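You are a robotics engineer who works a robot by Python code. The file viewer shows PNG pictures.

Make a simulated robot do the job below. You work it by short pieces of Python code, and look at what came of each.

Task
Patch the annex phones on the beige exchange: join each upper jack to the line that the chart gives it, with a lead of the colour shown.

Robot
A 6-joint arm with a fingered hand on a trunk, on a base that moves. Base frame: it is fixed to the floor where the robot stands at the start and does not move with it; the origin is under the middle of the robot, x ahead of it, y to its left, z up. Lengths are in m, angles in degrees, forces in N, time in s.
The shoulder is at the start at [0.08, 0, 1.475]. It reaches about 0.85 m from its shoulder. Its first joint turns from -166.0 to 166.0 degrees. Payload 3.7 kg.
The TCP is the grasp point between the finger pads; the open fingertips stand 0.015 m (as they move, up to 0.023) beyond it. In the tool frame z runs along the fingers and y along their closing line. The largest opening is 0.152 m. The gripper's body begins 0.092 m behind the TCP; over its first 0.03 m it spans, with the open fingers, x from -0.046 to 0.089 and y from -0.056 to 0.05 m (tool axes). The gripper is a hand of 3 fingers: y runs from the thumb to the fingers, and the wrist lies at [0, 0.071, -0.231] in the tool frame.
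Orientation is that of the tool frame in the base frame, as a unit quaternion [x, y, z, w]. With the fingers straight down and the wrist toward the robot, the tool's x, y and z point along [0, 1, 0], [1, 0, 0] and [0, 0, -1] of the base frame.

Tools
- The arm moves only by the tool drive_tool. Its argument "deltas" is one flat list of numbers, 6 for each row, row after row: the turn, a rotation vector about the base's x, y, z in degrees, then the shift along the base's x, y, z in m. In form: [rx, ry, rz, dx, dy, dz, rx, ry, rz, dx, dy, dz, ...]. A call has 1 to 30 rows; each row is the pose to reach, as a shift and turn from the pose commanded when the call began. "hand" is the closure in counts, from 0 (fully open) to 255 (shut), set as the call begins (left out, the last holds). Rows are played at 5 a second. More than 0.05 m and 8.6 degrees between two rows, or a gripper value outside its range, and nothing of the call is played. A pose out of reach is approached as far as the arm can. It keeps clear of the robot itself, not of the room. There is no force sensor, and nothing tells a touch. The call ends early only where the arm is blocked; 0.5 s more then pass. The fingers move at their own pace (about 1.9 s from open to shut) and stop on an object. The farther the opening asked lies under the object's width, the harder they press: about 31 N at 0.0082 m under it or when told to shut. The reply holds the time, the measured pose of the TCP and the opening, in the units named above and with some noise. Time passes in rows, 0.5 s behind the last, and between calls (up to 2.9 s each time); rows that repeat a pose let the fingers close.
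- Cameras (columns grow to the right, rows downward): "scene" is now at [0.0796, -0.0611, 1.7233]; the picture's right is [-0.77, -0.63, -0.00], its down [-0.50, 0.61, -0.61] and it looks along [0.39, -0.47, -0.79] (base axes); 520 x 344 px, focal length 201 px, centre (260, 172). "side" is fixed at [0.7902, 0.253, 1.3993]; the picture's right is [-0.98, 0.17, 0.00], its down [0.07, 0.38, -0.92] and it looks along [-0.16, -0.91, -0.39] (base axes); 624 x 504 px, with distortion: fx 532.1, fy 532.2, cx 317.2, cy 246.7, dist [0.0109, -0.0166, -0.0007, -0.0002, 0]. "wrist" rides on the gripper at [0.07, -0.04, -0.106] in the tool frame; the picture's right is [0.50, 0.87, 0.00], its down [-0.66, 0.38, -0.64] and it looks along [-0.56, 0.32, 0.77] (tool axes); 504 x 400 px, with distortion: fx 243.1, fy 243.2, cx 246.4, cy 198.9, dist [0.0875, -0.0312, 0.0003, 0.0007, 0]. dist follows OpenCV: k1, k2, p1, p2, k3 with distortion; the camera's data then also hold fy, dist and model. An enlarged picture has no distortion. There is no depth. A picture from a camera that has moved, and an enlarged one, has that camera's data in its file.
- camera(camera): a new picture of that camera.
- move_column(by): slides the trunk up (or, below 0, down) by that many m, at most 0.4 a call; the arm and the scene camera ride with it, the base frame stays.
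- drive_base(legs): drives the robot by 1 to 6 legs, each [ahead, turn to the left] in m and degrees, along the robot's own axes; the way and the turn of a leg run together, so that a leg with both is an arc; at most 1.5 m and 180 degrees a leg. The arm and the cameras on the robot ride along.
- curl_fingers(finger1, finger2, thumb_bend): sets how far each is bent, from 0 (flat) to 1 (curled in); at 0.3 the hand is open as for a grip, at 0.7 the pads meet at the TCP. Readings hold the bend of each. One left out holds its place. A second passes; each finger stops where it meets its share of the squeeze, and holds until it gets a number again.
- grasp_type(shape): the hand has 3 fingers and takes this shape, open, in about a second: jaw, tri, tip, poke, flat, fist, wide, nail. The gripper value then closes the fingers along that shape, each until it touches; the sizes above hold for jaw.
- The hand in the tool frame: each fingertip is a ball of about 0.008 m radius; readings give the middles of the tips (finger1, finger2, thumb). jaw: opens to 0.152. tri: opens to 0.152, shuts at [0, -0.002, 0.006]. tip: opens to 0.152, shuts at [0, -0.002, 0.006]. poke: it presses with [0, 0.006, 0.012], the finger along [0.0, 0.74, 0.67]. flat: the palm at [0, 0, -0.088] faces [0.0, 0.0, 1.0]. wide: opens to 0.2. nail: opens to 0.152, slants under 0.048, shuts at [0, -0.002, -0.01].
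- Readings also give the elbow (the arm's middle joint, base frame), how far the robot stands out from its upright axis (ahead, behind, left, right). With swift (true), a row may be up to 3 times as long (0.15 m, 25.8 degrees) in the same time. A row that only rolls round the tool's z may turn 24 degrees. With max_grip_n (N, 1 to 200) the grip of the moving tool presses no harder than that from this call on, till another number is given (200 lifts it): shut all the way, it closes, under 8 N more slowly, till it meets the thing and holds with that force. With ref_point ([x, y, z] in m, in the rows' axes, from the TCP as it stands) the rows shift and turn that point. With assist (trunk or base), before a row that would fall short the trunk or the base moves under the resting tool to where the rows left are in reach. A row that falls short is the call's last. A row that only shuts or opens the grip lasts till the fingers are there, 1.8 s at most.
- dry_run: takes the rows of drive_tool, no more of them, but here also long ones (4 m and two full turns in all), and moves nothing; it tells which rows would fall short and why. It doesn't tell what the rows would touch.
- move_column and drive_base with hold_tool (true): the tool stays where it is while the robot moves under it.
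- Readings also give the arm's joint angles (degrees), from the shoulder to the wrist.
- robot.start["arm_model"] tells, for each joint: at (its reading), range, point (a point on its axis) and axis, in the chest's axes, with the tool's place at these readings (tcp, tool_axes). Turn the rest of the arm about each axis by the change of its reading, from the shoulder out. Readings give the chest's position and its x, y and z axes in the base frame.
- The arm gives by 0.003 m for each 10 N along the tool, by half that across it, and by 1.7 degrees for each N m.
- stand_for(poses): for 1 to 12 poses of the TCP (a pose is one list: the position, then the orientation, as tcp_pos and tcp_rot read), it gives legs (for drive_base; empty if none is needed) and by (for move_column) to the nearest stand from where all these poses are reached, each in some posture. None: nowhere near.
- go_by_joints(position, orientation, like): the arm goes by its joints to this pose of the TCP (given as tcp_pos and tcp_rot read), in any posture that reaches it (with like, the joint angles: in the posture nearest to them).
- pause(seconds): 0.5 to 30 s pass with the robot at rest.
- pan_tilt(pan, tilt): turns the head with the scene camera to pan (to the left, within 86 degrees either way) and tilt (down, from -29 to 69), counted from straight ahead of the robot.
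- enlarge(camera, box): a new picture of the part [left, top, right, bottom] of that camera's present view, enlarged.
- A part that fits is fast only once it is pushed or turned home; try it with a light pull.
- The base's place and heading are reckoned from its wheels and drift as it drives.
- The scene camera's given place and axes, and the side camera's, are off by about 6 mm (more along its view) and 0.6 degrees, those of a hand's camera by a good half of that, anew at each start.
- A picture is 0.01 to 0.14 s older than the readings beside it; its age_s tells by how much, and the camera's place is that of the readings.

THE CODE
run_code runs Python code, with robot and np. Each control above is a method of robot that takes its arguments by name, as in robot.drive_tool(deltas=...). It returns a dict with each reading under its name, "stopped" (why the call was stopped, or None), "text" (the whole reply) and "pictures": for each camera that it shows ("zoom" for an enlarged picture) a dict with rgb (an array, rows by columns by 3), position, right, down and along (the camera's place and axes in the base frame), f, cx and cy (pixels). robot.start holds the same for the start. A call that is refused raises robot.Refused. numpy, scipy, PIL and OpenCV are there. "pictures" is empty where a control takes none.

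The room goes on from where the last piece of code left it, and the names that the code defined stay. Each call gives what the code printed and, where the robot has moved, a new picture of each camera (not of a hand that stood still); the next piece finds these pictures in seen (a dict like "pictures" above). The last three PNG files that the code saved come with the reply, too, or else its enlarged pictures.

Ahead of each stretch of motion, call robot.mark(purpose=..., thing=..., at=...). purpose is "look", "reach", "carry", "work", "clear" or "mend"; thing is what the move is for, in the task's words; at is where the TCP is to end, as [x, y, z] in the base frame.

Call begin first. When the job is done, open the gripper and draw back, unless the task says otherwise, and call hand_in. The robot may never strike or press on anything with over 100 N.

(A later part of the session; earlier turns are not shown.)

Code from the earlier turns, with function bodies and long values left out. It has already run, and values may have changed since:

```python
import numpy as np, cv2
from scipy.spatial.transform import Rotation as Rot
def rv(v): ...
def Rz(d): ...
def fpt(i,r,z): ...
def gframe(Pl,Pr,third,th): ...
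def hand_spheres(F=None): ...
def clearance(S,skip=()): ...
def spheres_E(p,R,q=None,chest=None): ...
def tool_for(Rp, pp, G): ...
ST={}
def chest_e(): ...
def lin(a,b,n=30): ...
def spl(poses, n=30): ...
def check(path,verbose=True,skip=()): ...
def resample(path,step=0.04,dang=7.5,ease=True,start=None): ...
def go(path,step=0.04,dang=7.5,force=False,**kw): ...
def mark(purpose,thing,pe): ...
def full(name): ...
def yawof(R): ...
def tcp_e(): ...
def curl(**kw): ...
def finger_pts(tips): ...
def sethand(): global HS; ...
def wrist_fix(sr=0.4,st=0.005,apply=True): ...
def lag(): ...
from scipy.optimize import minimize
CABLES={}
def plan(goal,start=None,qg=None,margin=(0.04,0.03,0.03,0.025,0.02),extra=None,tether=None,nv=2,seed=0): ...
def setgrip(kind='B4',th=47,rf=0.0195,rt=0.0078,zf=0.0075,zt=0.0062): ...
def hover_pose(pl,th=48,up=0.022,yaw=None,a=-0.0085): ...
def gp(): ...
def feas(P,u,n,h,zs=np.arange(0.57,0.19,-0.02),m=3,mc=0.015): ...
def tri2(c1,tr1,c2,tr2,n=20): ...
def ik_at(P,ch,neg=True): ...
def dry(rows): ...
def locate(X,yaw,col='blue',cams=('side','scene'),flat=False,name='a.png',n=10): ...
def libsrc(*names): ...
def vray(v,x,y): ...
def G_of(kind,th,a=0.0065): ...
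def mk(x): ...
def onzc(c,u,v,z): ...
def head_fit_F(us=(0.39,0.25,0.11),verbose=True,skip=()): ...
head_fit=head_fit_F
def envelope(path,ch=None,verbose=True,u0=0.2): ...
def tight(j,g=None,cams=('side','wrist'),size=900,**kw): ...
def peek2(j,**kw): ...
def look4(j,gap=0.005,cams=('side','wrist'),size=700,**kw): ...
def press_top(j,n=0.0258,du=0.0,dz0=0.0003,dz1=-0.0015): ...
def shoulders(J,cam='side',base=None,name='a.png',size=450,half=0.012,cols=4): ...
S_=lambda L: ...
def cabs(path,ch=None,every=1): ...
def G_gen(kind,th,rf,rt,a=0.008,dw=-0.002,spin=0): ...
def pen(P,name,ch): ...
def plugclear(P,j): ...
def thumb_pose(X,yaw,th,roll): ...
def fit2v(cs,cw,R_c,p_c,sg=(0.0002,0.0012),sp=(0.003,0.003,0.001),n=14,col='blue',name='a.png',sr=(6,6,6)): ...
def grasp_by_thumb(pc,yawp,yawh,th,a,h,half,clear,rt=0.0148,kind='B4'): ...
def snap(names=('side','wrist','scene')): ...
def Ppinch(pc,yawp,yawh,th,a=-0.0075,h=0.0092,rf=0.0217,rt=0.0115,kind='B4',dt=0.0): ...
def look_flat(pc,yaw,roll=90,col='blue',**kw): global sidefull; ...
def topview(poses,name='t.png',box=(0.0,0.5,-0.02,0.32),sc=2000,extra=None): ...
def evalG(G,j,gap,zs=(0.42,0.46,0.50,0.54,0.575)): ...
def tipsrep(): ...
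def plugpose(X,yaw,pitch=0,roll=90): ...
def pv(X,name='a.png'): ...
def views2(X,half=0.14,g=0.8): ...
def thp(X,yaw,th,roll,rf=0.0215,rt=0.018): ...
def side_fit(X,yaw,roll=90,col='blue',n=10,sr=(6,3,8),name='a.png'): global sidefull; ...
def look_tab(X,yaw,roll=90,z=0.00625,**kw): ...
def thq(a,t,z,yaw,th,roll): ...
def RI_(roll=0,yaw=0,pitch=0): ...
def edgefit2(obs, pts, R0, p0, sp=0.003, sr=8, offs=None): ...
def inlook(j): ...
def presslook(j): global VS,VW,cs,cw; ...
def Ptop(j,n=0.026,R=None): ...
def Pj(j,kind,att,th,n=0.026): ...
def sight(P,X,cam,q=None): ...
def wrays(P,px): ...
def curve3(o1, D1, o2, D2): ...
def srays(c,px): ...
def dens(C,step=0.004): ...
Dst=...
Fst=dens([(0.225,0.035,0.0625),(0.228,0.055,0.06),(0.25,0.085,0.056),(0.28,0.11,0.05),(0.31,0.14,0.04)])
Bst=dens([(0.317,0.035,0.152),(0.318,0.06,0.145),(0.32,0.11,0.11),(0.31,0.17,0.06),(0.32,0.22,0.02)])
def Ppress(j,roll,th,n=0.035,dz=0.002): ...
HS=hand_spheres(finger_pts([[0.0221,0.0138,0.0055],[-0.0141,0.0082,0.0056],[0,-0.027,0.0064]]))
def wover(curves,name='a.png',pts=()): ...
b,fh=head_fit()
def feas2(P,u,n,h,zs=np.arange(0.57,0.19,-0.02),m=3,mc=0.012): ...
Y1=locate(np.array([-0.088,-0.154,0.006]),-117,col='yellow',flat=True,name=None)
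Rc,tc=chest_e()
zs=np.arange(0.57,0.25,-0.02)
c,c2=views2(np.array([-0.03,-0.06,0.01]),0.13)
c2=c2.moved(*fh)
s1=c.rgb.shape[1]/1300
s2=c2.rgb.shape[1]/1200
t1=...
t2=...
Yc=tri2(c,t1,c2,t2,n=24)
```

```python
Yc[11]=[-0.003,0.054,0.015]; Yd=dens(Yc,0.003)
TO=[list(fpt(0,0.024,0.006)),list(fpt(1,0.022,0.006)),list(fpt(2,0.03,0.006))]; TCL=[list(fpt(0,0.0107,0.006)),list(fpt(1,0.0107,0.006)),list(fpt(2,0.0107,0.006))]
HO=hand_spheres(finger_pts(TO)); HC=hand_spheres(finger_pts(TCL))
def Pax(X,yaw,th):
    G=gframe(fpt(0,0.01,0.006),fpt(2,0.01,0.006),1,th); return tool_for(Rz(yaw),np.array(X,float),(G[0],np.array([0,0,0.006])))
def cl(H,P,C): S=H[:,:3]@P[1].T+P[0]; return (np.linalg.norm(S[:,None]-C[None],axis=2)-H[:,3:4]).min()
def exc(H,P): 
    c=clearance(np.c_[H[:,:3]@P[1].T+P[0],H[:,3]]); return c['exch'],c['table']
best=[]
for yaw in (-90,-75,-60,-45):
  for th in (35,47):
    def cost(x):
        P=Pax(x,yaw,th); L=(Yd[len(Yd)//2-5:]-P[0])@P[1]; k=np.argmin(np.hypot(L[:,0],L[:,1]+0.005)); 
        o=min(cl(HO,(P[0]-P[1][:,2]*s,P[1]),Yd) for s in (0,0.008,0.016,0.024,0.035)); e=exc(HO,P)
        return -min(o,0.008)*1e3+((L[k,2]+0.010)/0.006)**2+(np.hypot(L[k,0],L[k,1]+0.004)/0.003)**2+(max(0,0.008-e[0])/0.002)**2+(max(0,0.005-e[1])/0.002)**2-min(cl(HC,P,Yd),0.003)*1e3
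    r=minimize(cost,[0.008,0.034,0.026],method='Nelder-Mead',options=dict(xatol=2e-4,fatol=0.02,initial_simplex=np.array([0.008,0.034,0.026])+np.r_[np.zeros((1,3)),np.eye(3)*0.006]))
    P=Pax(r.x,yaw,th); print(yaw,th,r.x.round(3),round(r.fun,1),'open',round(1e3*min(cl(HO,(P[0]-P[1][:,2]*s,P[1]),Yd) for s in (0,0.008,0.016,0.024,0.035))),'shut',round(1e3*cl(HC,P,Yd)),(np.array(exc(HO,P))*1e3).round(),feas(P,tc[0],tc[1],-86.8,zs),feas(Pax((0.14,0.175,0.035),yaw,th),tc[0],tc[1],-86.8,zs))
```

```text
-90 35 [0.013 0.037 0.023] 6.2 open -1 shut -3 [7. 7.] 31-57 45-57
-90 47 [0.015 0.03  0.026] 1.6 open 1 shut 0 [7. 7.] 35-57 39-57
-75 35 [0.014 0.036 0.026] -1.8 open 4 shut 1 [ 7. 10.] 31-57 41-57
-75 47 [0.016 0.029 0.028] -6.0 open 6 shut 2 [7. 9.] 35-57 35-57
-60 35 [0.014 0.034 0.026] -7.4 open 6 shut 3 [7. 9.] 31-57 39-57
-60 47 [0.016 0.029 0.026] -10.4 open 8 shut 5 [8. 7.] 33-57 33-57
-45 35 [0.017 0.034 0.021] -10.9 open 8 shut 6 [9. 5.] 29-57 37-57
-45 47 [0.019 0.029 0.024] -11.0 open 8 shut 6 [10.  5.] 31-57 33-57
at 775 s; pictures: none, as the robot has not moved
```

```python
Est=dens([(0.271,0.035,0.0625),(0.262,0.08,0.055),(0.235,0.14,0.04),(0.215,0.2,0.03),(0.225,0.225,0.02),(0.24,0.2,0.005),(0.2,0.18,0.003),(0.14,0.19,0.004),(0.075,0.212,0.007)],0.008)
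CAB_old=dict(CABLES); CABLES.clear(); CABLES.update(D=Dst[::2],F=Fst[::2],B=Bst[::2],E=Est,
   F2=dens([(0.362,0.04,0.152),(0.355,0.1,0.13),(0.32,0.17,0.09),(0.3,0.22,0.04)],0.008),C=dens([(0.454,0.04,0.152),(0.44,0.12,0.12),(0.36,0.15,0.09),(0.31,0.12,0.07)],0.008))
PG=Pax((0.0145,0.034,0.026),-60,42); sethand()
print('open',[round(1e3*cl(HS,(PG[0]-PG[1][:,2]*s,PG[1]),Yd)) for s in (0,0.008,0.016,0.024,0.035,0.05)],exc(HS,PG))
PG0=(PG[0]-PG[1][:,2]*0.045,PG[1])
path=plan(PG0); ok,_=check(path); print(cabs(path,every=3))
ST['what']='yellow lead for DESK-L7'
if ok and min(cabs(path,every=3).values())>8:
    mark('reach','yellow lead for DESK-L7 (its bend, to draw it to the front)',PG[0]); go(path); lag(); f=wrist_fix(sr=0.3,st=0.005); wover([Yd])
```

```text
open [5, 4, 7, 14, 21, 33] (np.float64(0.013155445801087415), np.float64(0.009816620152907043))
plan len 0.30 clear(table,exch,chart,plugs,cables) [ 43.  39. 221.  43.  21.] mid [ 54.  41. 271.  43.  22.] tcp lo [-0.    0.06  0.06] hi [0.27 0.13 0.15]
ok qmin [ -19.   13.   73.  -41. -112. -104.] qmax [ 31.  26. 110.  -4. -61. -38.] end [  31.   26.   73.   -4.  -61. -104.] jump 1.0 {'table': 43, 'exch': 39, 'chart': 224, 'plugs': 43}
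{'D': 22, 'F': 58, 'B': 38, 'E': 62, 'F2': 38, 'C': 61}
ok qmin [ -19.   13.   73.  -41. -112. -104.] qmax [ 31.  26. 110.  -4. -61. -38.] end [  31.   26.   73.   -4.  -61. -104.] jump 1.0 {'table': 43, 'exch': 39, 'chart': 224, 'plugs': 43}
lag mm [-1.   1.1  0.1] rot [ 0.   0.2 -0. ] tips [[0.0212, 0.0122, 0.006], [-0.0141, 0.0082, 0.0056], [0.0001, -0.0236, 0.0051]]
face: n 20 inl 20 med 0.6 rot [-0.07  0.14  0.14] shift mm [-0.83 -0.01  0.72]
at 778 s; pictures: scene, wrist, side, a.png
```

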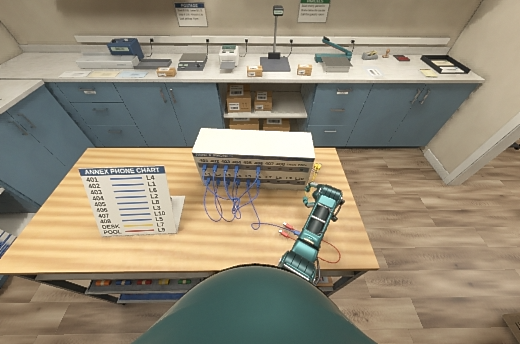

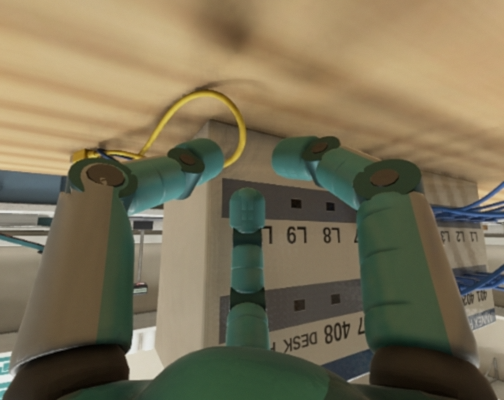

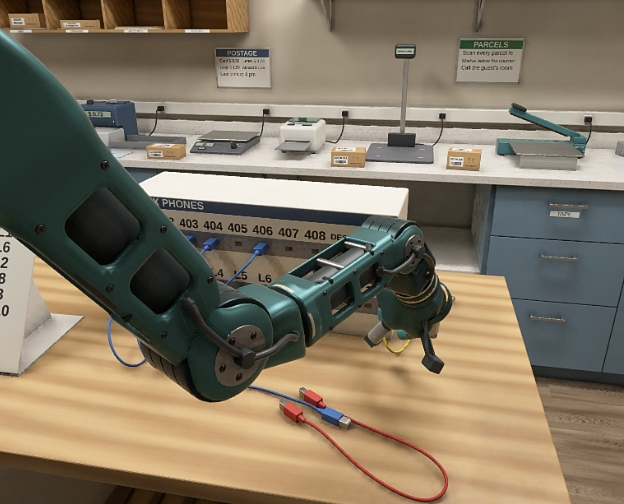

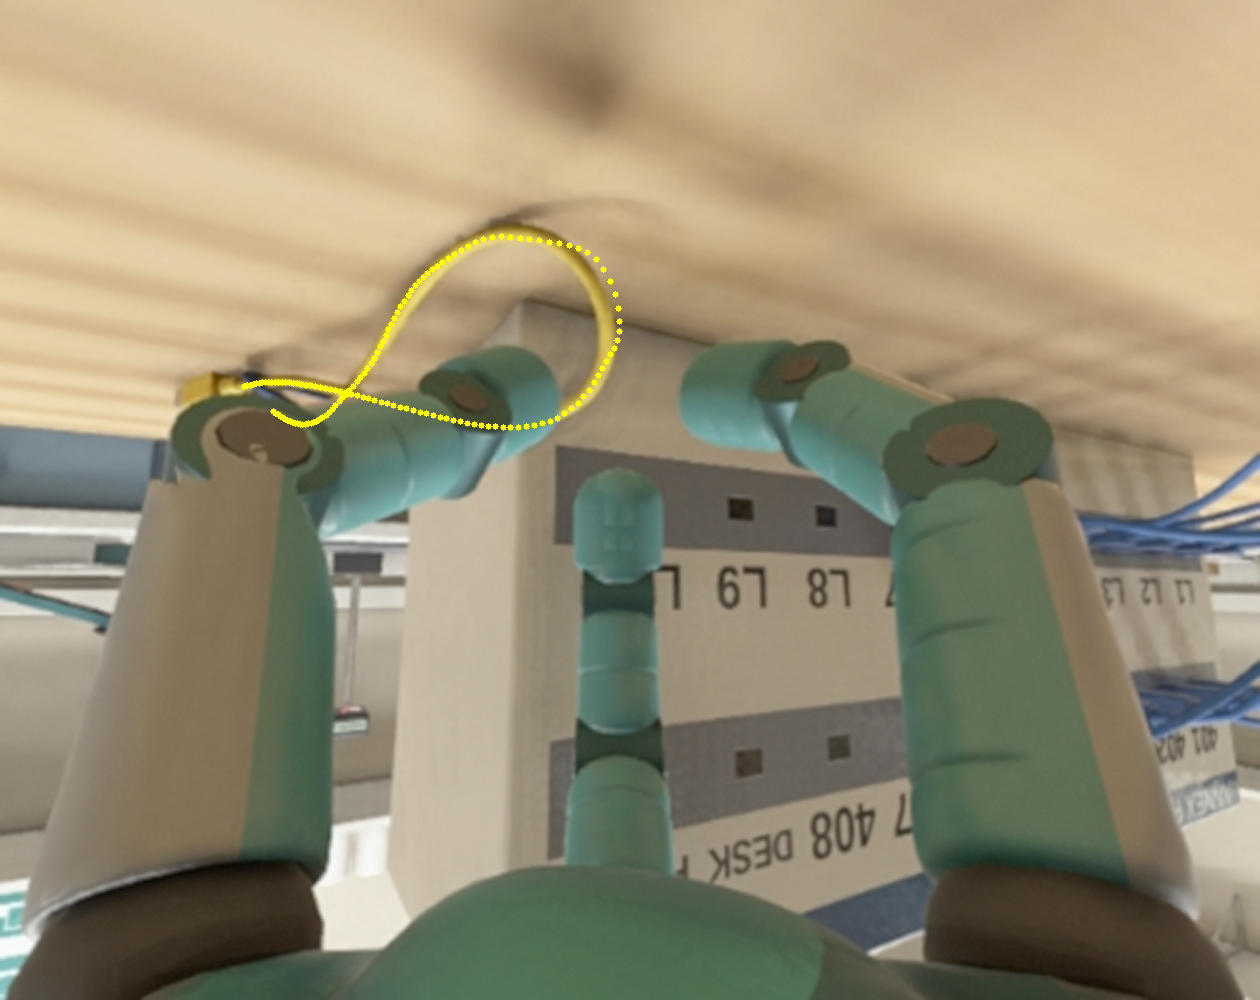

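```python
go(lin(tcp_e(),PG,12),step=0.02); lag()
curl(finger1=0.70,finger2=0.685,thumb_bend=0.69); tipsrep(); sethand(); snap(('wrist',))
path=spl([Pax((0.0,0.09,0.032),-62,42),Pax((0.005,0.15,0.036),-66,42),Pax((0.05,0.185,0.038),-70,42),Pax((0.135,0.185,0.036),-72,42)]); print(check(path)); print(cabs(path,every=4))
```

```text
ok qmin [  28.   26.   59.   -7.  -60. -105.] qmax [  31.   29.   72.   -4.  -51. -100.] end [  28.   29.   59.   -7.  -51. -100.] jump 1.4 {'table': 10, 'exch': 13, 'chart': 458, 'plugs': 182}
lag mm [ 1.  -0.7  1.1] rot [ 0.   0.4 -0.1] tips [[0.0212, 0.0122, 0.006], [-0.0141, 0.0082, 0.0056], [0.0001, -0.0236, 0.0051]]
[0.7, 0.68, 0.69] [[7.0, 4.1, 5.5], [-11.3, 5.3, 5.9], [-1.0, -11.1, 5.9]] apart 17.2
ok qmin [  13.   -5.   60.  -23.  -73. -104.] qmax [ 36.  29. 109.  -4. -51. -74.] end [ 13.  -5. 109. -23. -73. -74.] jump 1.0 {'table': 15, 'exch': 17, 'chart': 382, 'plugs': 150}
(np.True_, {'table': np.float64(0.014623336214103413), 'exch': np.float64(0.017460324017784072), 'chart': np.float64(0.3818722487849728), 'plugs': np.float64(0.15039632708575412)})
{'D': 149, 'F': 139, 'B': 157, 'E': 22, 'F2': 141, 'C': 180}
at 780 s; pictures: scene, wrist, side, wrist.png
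```

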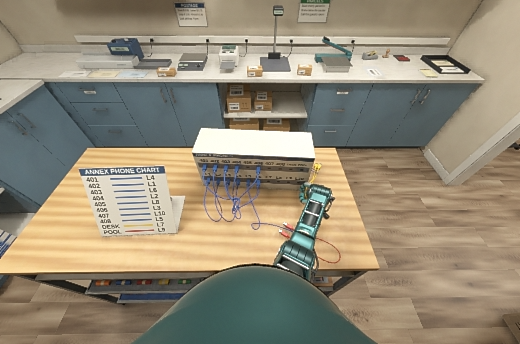

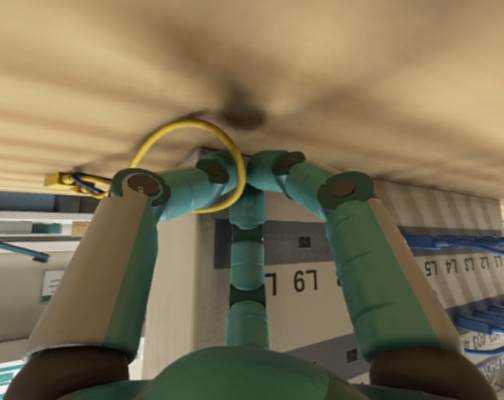

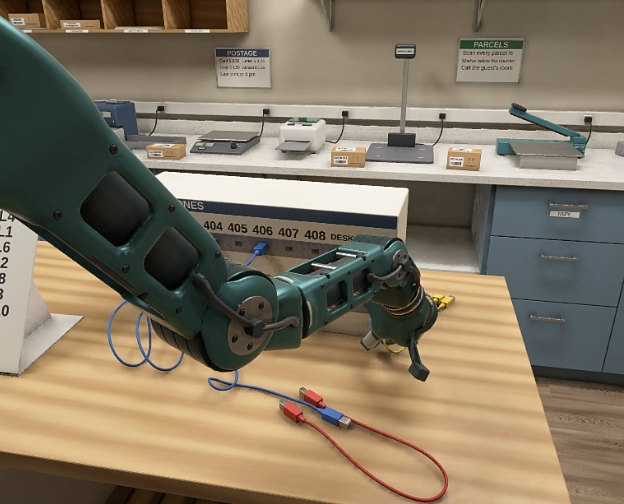

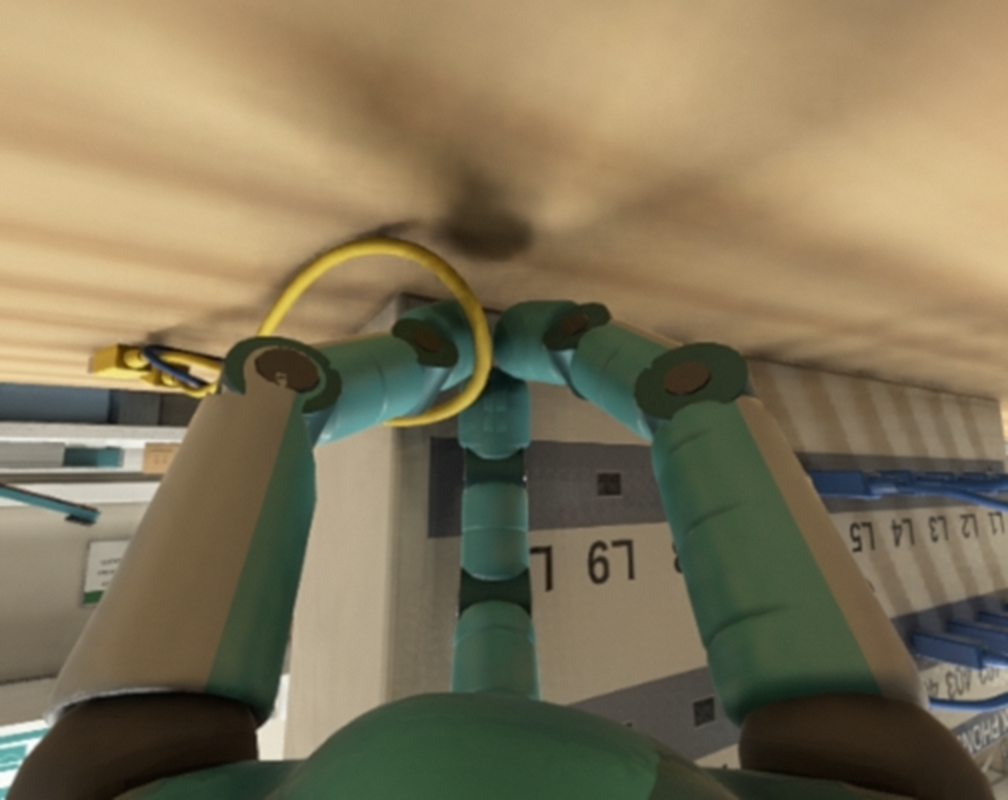

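```python
Pm=Pax((0.0,0.20,0.036),-66,42)
path=spl([Pax((0.003,0.09,0.031),-62,42),Pm])
mark('carry','yellow lead for DESK-L7 (draw it to the front)',Pax((0.135,0.19,0.036),-72,42)[0])
go(path,step=0.025); lag()
b,fh=head_fit(); c,c2=views2(np.array([-0.03,0.03,0.01]),0.14)
```

```text
ok qmin [  28.    3.   60.   -7.  -65. -109.] qmax [  41.   29.  101.   -1.  -51. -100.] end [  41.    3.  101.   -1.  -65. -109.] jump 1.3 {'table': 15, 'exch': 18, 'chart': 459, 'plugs': 188}
lag mm [ 1.   1.4 -0.8] rot [-0.3  0.  -0.3] tips [[0.007, 0.0041, 0.0055], [-0.0113, 0.0053, 0.0059], [-0.001, -0.0111, 0.0059]]
face: n 82 inl 82 med 0.26 rot [-0.07 -0.09  0.16] shift mm [-0.13  5.69  1.65]
at 782 s; pictures: scene, wrist, side, a.png, b.png
```

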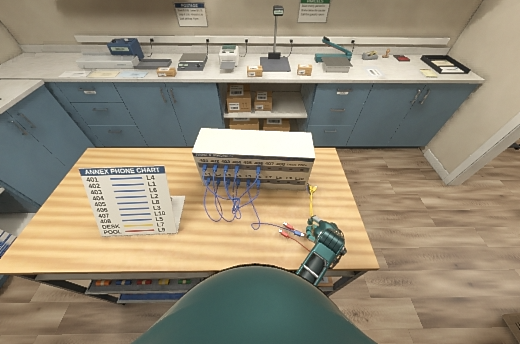

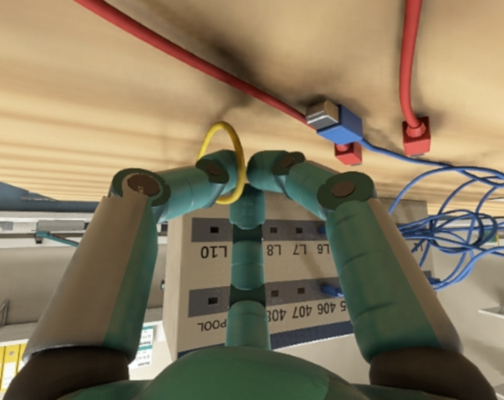

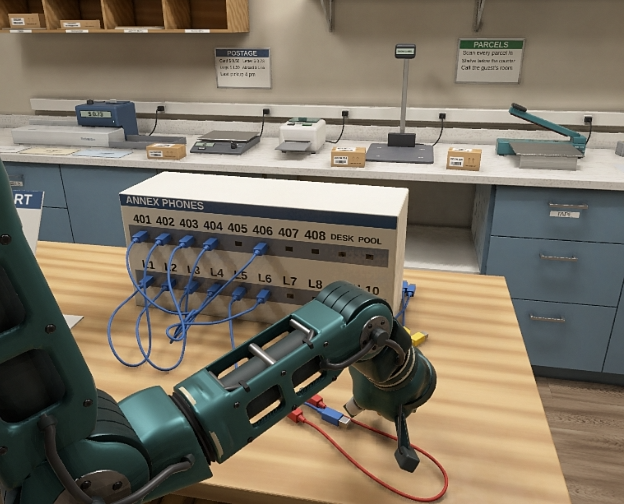

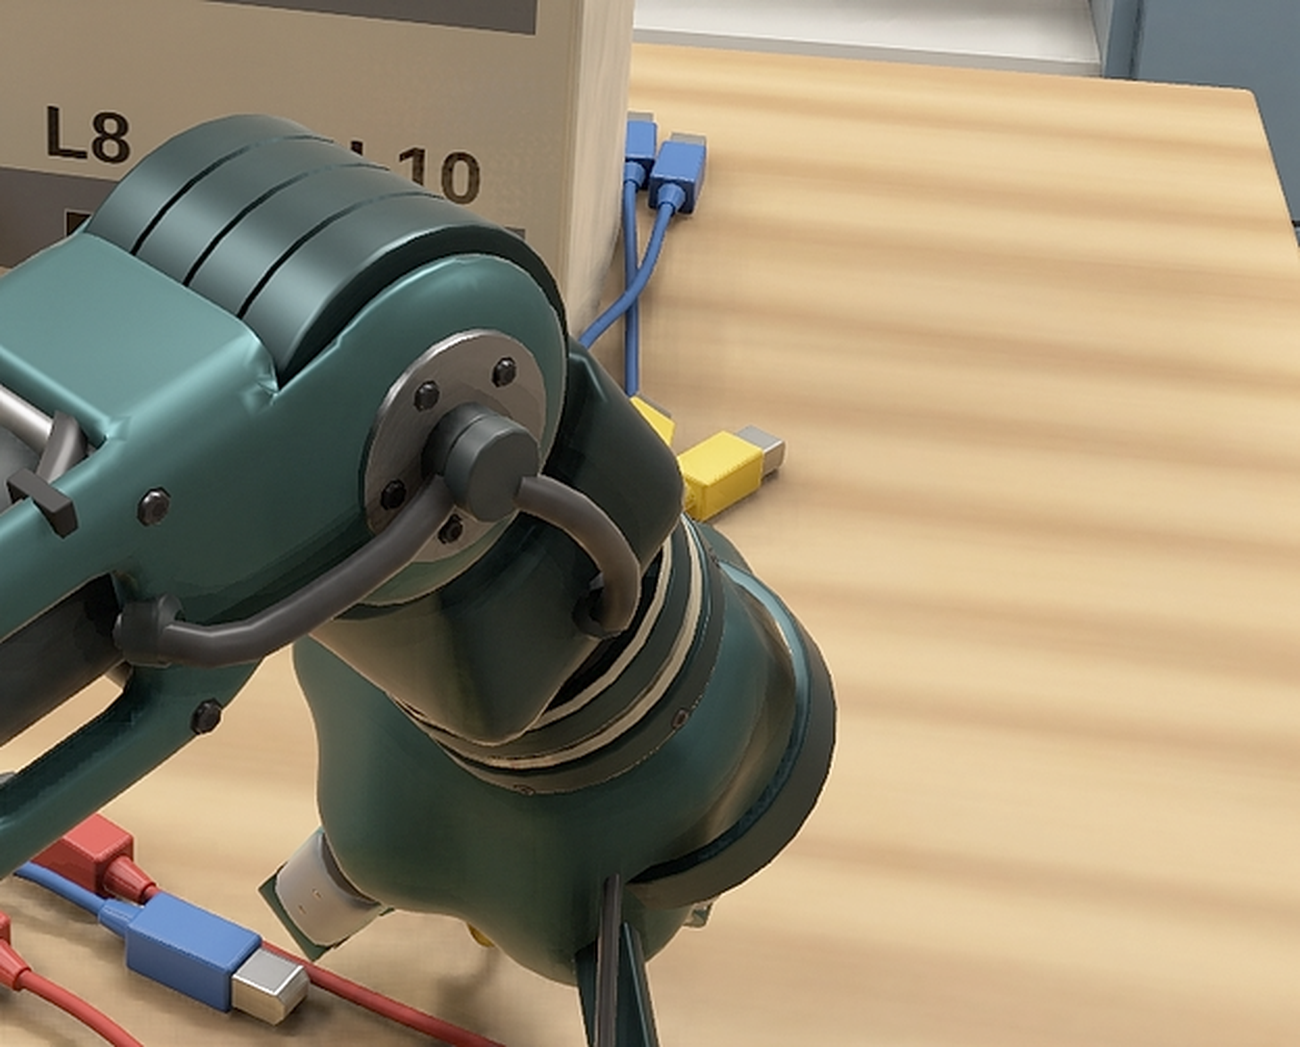

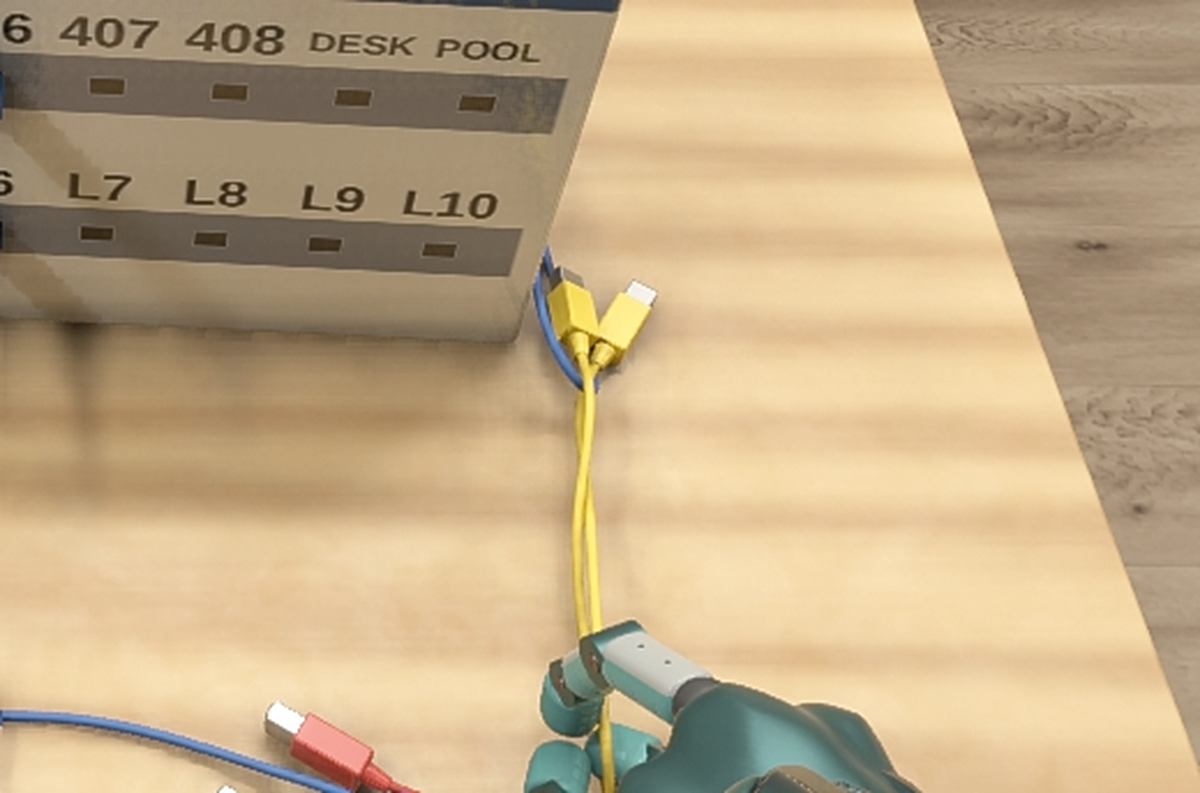

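```python
for yaw in (-66,-50,-35):
    P=Pax((-0.005,0.30,0.034),yaw,42); print(yaw,ik_at(P,chest_e()).round())
Pm=Pax((-0.005,0.30,0.034),-50,42)
path=lin(tcp_e(),Pm,20); print(check(path)); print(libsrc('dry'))
try: print(dry(resample(path,0.025)))
except Exception as e: print(e)
```

```text
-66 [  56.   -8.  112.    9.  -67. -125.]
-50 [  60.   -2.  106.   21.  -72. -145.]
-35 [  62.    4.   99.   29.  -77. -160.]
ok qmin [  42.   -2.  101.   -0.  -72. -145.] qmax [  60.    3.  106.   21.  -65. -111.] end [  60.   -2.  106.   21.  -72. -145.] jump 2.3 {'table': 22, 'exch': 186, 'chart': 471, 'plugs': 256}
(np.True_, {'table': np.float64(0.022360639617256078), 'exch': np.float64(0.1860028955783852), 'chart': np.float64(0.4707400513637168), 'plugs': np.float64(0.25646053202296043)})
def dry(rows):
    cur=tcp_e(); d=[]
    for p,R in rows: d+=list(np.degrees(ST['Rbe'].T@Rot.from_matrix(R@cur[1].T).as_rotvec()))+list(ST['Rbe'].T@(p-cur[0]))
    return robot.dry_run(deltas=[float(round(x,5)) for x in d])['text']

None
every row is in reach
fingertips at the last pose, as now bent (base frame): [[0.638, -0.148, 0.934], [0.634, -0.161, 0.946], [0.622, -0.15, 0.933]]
at 782 s; pictures: scene, wrist, side
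```

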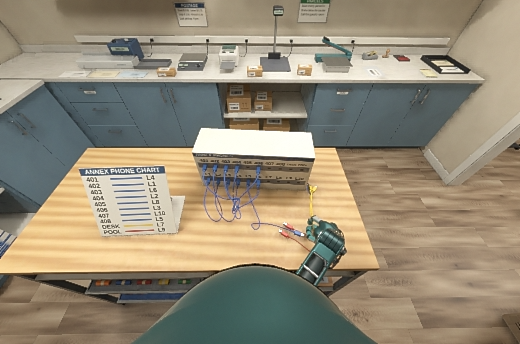

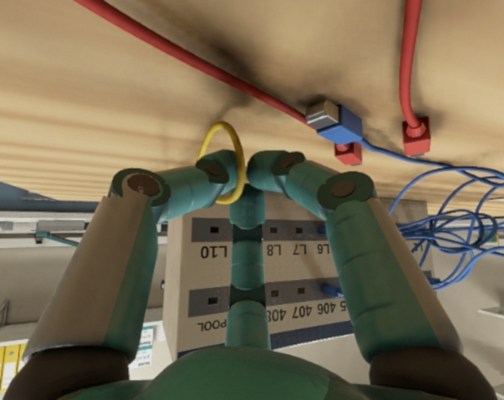

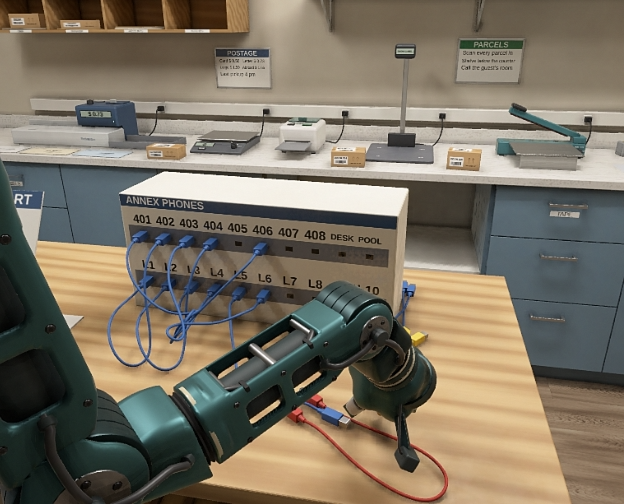

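```python
Pm=Pax((-0.008,0.305,0.030),-60,42)
path=spl([Pax((-0.004,0.25,0.040),-63,42),Pm]); mark('carry','yellow lead for DESK-L7 (draw it to the front)',Pm[0]); go(path,step=0.025); lag()
mark('clear','yellow lead for DESK-L7',Pm[0]+[0,0,0.08])
curl(finger1=0.62,finger2=0.64,thumb_bend=0.585); tipsrep(); sethand()
b,fh=head_fit(); c,c2=views2(np.array([-0.02,0.1,0.01]),0.14); snap(('wrist',))
```

```text
ok qmin [  41.   -6.  101.   -1.  -68. -135.] qmax [  60.    3.  109.   15.  -65. -109.] end [  60.   -6.  109.   15.  -68. -135.] jump 0.9 {'table': 18, 'exch': 183, 'chart': 470, 'plugs': 255}
lag mm [1.3 0.1 0.8] rot [-0.   0.1 -0.2] tips [[0.007, 0.0041, 0.0055], [-0.0113, 0.0053, 0.0059], [-0.001, -0.0111, 0.0059]]
[0.62, 0.64, 0.58] [[20.0, 12.0, 6.2], [-17.2, 10.1, 5.3], [-0.2, -30.5, 6.3]] apart 47.1
face: n 82 inl 82 med 0.25 rot [-0.07 -0.09  0.16] shift mm [-0.11  5.79  1.64]
at 785 s; pictures: scene, wrist, side, a.png, b.png, wrist.png
```

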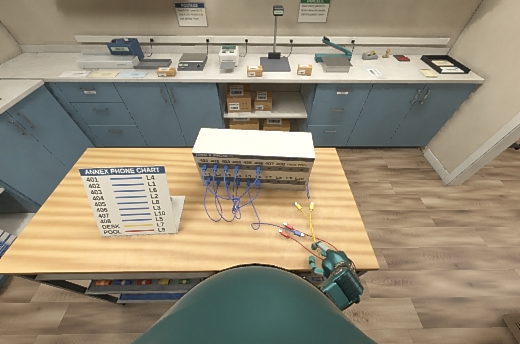

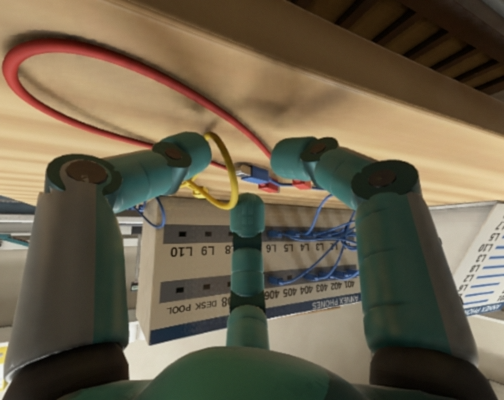

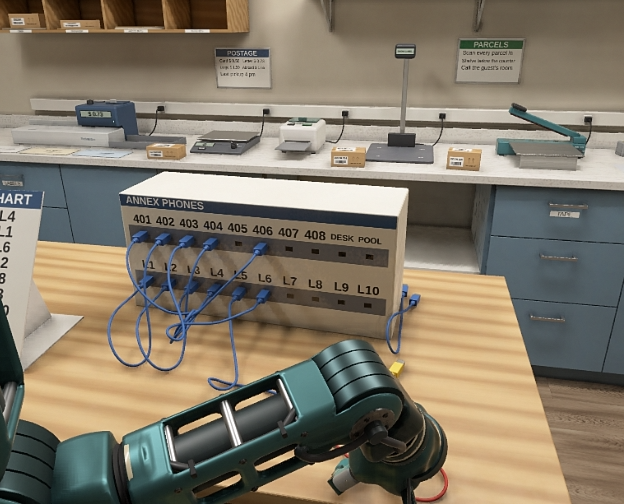

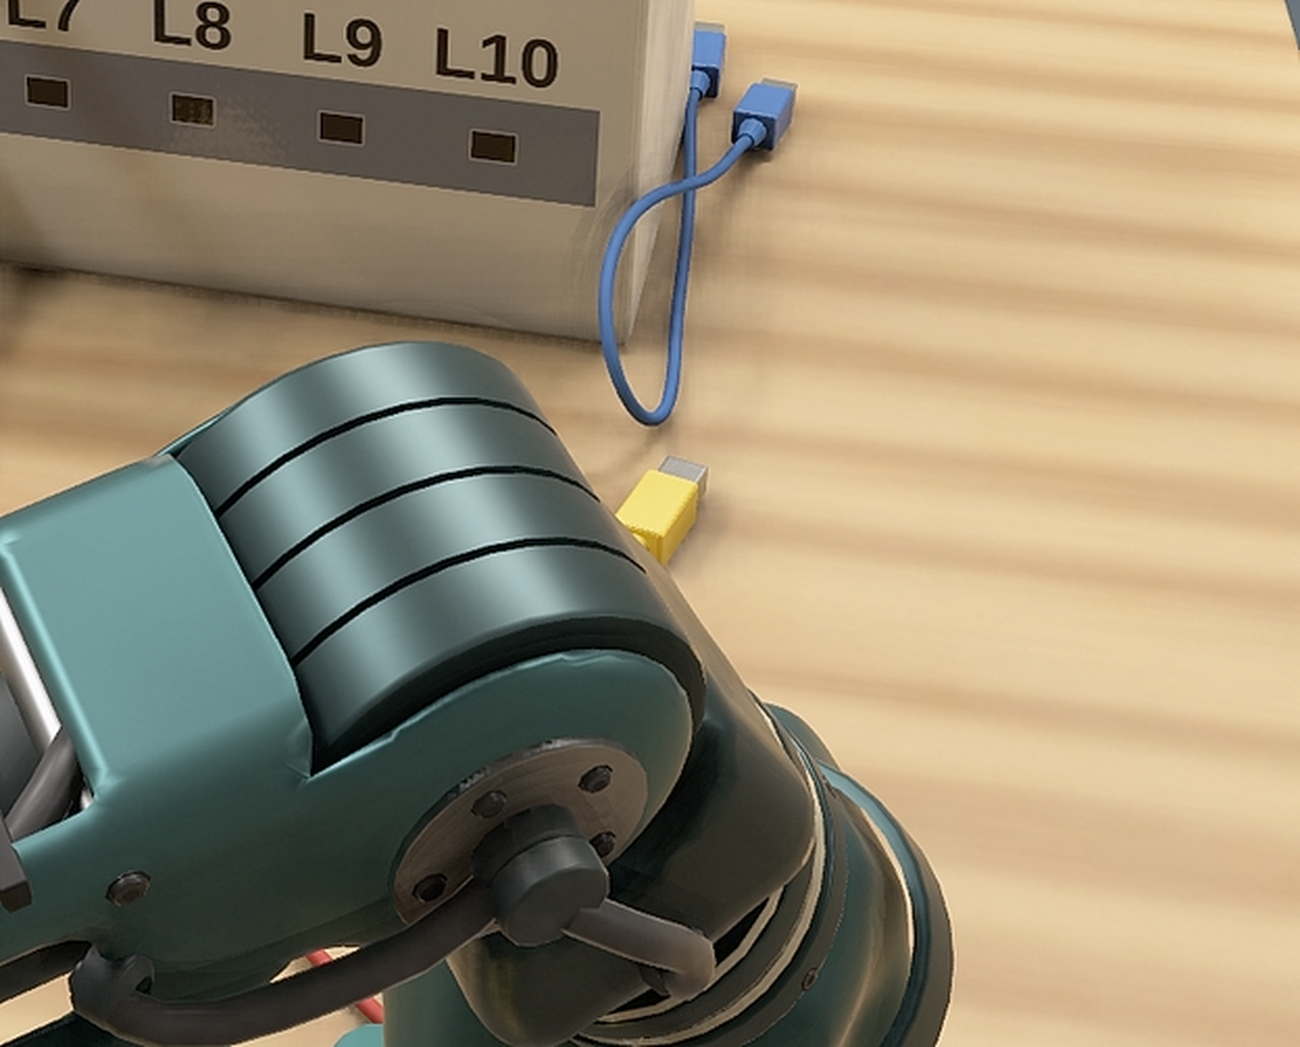

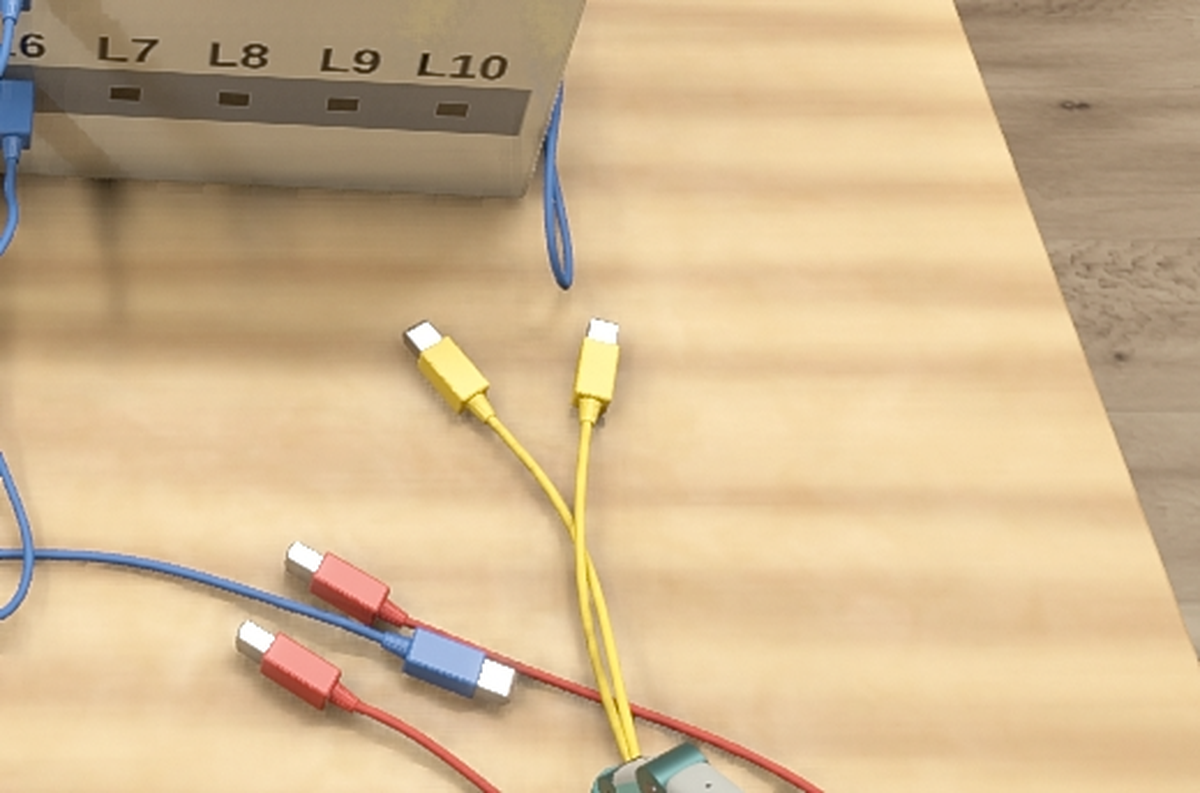

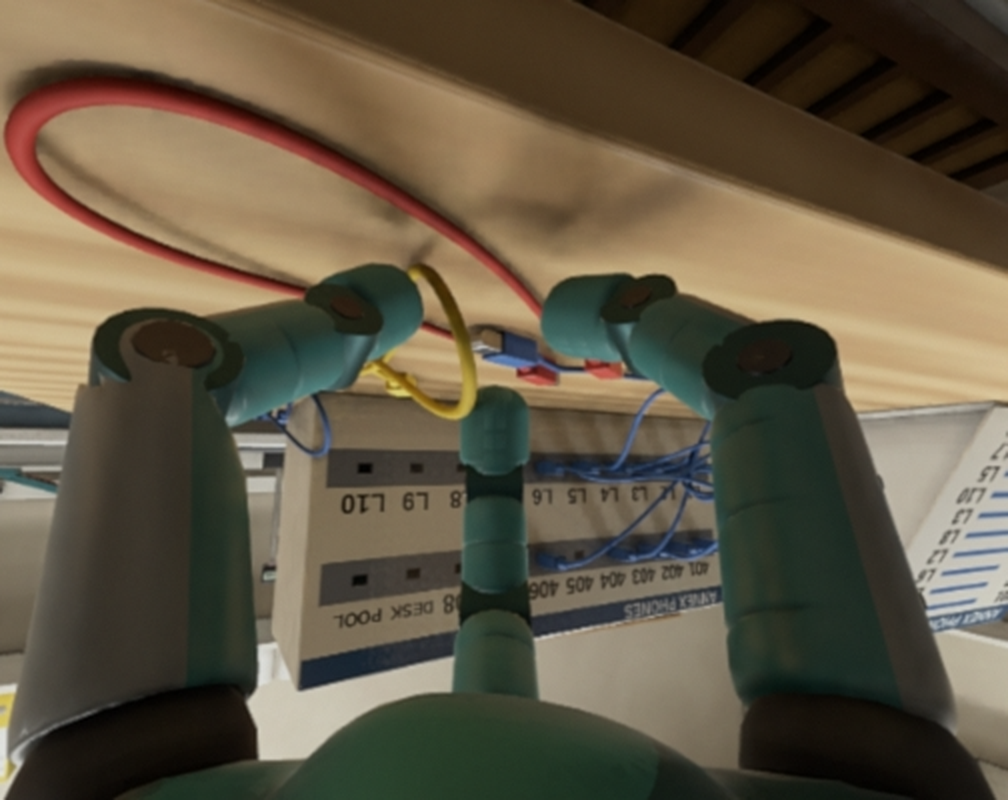

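```python
hb=b.moved(*fh); sidefull=full('side')
c2m=c2.moved(*fh); s2=c2.rgb.shape[1]/1200
for nm,px in (('Y1',(597,372)),('Y2',(453,372))): print(nm,onzc(c2m,px[0]*s2,px[1]*s2,0.0105).round(4))
X1=onzc(c2m,597*s2,372*s2,0.0105); X2=onzc(c2m,453*s2,372*s2,0.0105)
Y1=locate(np.r_[X1[:2],0.006],-97,col='yellow',flat=True,name='a.png')
Y2=locate(np.r_[X2[:2],0.006],-55,col='yellow',flat=True,cams=('scene',),name='b.png')
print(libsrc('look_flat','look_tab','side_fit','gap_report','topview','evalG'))
```

```text
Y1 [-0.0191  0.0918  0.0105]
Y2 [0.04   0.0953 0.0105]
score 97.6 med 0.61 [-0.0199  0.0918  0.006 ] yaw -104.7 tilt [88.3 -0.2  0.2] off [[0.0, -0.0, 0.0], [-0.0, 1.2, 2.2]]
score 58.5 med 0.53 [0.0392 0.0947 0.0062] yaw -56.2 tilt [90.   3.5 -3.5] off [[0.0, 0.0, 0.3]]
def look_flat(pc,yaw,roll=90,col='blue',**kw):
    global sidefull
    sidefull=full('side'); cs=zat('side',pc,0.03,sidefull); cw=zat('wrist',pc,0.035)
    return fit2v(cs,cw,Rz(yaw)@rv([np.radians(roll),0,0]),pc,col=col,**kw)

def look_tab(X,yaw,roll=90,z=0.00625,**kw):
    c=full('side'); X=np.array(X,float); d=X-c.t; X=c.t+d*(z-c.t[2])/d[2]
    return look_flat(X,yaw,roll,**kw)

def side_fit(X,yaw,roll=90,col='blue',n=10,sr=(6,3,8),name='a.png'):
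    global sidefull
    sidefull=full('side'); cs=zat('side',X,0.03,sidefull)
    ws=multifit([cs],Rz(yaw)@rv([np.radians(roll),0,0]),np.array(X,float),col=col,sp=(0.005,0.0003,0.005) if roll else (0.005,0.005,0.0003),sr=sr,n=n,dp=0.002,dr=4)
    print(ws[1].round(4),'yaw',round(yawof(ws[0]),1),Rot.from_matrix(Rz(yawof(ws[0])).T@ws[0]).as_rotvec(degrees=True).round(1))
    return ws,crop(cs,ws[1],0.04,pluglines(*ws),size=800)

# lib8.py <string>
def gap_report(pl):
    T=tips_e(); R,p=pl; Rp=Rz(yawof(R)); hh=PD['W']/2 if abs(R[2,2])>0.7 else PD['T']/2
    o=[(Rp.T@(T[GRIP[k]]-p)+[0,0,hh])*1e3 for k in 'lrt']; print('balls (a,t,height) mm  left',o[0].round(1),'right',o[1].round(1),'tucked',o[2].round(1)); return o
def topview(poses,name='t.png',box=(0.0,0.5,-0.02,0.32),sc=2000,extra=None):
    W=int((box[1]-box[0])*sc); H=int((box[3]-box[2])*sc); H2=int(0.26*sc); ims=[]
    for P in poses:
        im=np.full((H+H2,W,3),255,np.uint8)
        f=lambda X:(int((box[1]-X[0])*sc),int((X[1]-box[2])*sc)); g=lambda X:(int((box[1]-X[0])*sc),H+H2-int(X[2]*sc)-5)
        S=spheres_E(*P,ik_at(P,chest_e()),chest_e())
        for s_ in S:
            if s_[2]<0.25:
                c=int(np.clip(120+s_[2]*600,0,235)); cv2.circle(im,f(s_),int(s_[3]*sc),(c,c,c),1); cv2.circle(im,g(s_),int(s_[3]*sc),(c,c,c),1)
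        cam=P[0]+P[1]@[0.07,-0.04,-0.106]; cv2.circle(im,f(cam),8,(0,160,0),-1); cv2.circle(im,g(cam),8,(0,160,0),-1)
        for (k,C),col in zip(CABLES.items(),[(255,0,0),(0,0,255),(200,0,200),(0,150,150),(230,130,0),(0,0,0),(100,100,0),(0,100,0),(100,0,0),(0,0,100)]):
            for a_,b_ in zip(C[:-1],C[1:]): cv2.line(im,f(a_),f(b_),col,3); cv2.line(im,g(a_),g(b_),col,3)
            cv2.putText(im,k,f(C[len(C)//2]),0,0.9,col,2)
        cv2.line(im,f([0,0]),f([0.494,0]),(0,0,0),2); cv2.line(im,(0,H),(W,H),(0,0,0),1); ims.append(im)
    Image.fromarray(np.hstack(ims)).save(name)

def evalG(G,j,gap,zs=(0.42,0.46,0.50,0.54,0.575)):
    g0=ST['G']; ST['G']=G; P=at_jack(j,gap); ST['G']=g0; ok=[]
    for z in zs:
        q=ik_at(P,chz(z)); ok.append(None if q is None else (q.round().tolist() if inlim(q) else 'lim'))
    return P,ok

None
at 785 s; pictures: a.png, b.png
```

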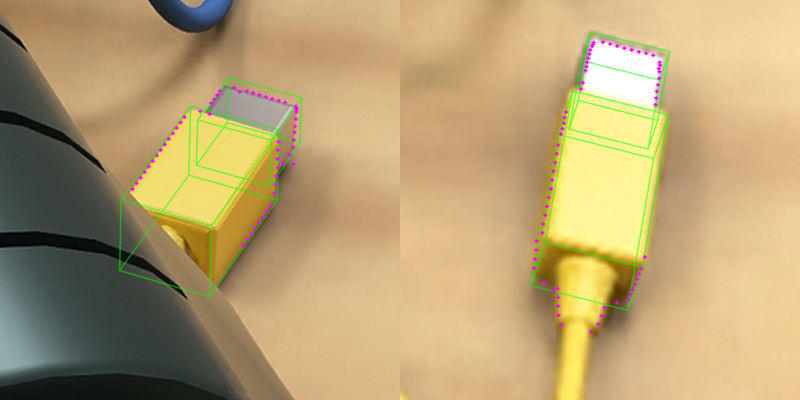

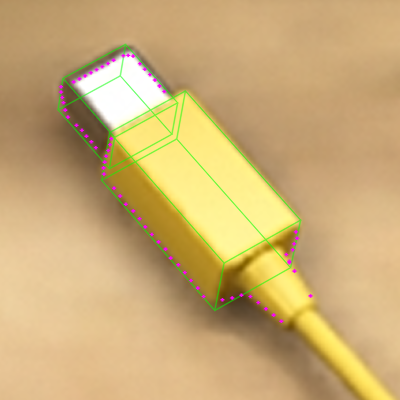

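```python
setgrip('B4',48)
def spare_rep(rf=0.0217,rt=0.008,rs=0.0143,th=48,a=-0.0085,h=0.0085):
    G=gframe(fpt(0,rf,0.0068),fpt(2,rt,0.0066),1,th); s=G[0].T@(fpt(1,rs,0.0058)-G[1])+[a,0,h]; print('spare tip a,t,h',(s*1e3).round(1))
spare_rep()
PH=hover_pose(Y1,th=48,up=0.034); p,R=tcp_e()
up=(p+[0.001,-0.004,0.045],R); mid=(0.5*(p+PH[0])+[0,0,0.055],rv(Rot.from_matrix(PH[1]@R.T).as_rotvec()*0.6)@R)
path=spl([up,mid,PH]); ok,_=check(path); print(dry(resample(path))[:200])
if ok:
    mark('reach','yellow lead for DESK-L7 (first plug)',PH[0]-[0,0,0.03]); go(path); curl(finger1=0.585,finger2=0.668,thumb_bend=0.70); tipsrep(); sethand(); lag()
    f=wrist_fix(sr=0.3,st=0.005); w=look_flat(Y1[1],yawof(Y1[0]),col='yellow')
```

```text
spare tip a,t,h [  3.9 -11.3  23.5]
ok qmin [  26.   -6.   84.  -23.  -84. -135.] qmax [ 60.  16. 118.  15. -68. -44.] end [ 26.  16.  84. -23. -79. -44.] jump 1.7 {'table': 16, 'exch': 90, 'chart': 439, 'plugs': 199}
every row is in reach
fingertips at the last pose, as now bent (base frame): [[0.542, -0.328, 0.944], [0.51, -0.323, 0.962], [0.515, -0.292, 0.931]]
ok qmin [  26.   -6.   84.  -23.  -84. -135.] qmax [ 60.  16. 118.  15. -68. -44.] end [ 26.  16.  84. -23. -79. -44.] jump 1.7 {'table': 16, 'exch': 90, 'chart': 439, 'plugs': 199}
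[0.58, 0.66, 0.7] [[27.0, 14.7, 6.9], [-14.2, 7.7, 6.7], [0.5, -8.0, 6.0]] apart 34.9
lag mm [ 1.6 -1.2 -1. ] rot [-0.1  0.1 -0.3] tips [[0.027, 0.0147, 0.0069], [-0.0142, 0.0077, 0.0067], [0.0005, -0.008, 0.006]]
score 61.3 [-0.0193  0.0937  0.0066] yaw -105.5 tilt [89.5  0.3 -0.3] off [[-0.0, 0.0, -0.0], [1.8, -0.9, 0.6]]
tips (a,t,z) [[-13.8, 22.3, 38.5], [4.5, -11.0, 55.9], [-10.3, -12.3, 40.4]]
at 788 s; pictures: scene, wrist, side, a.png
```

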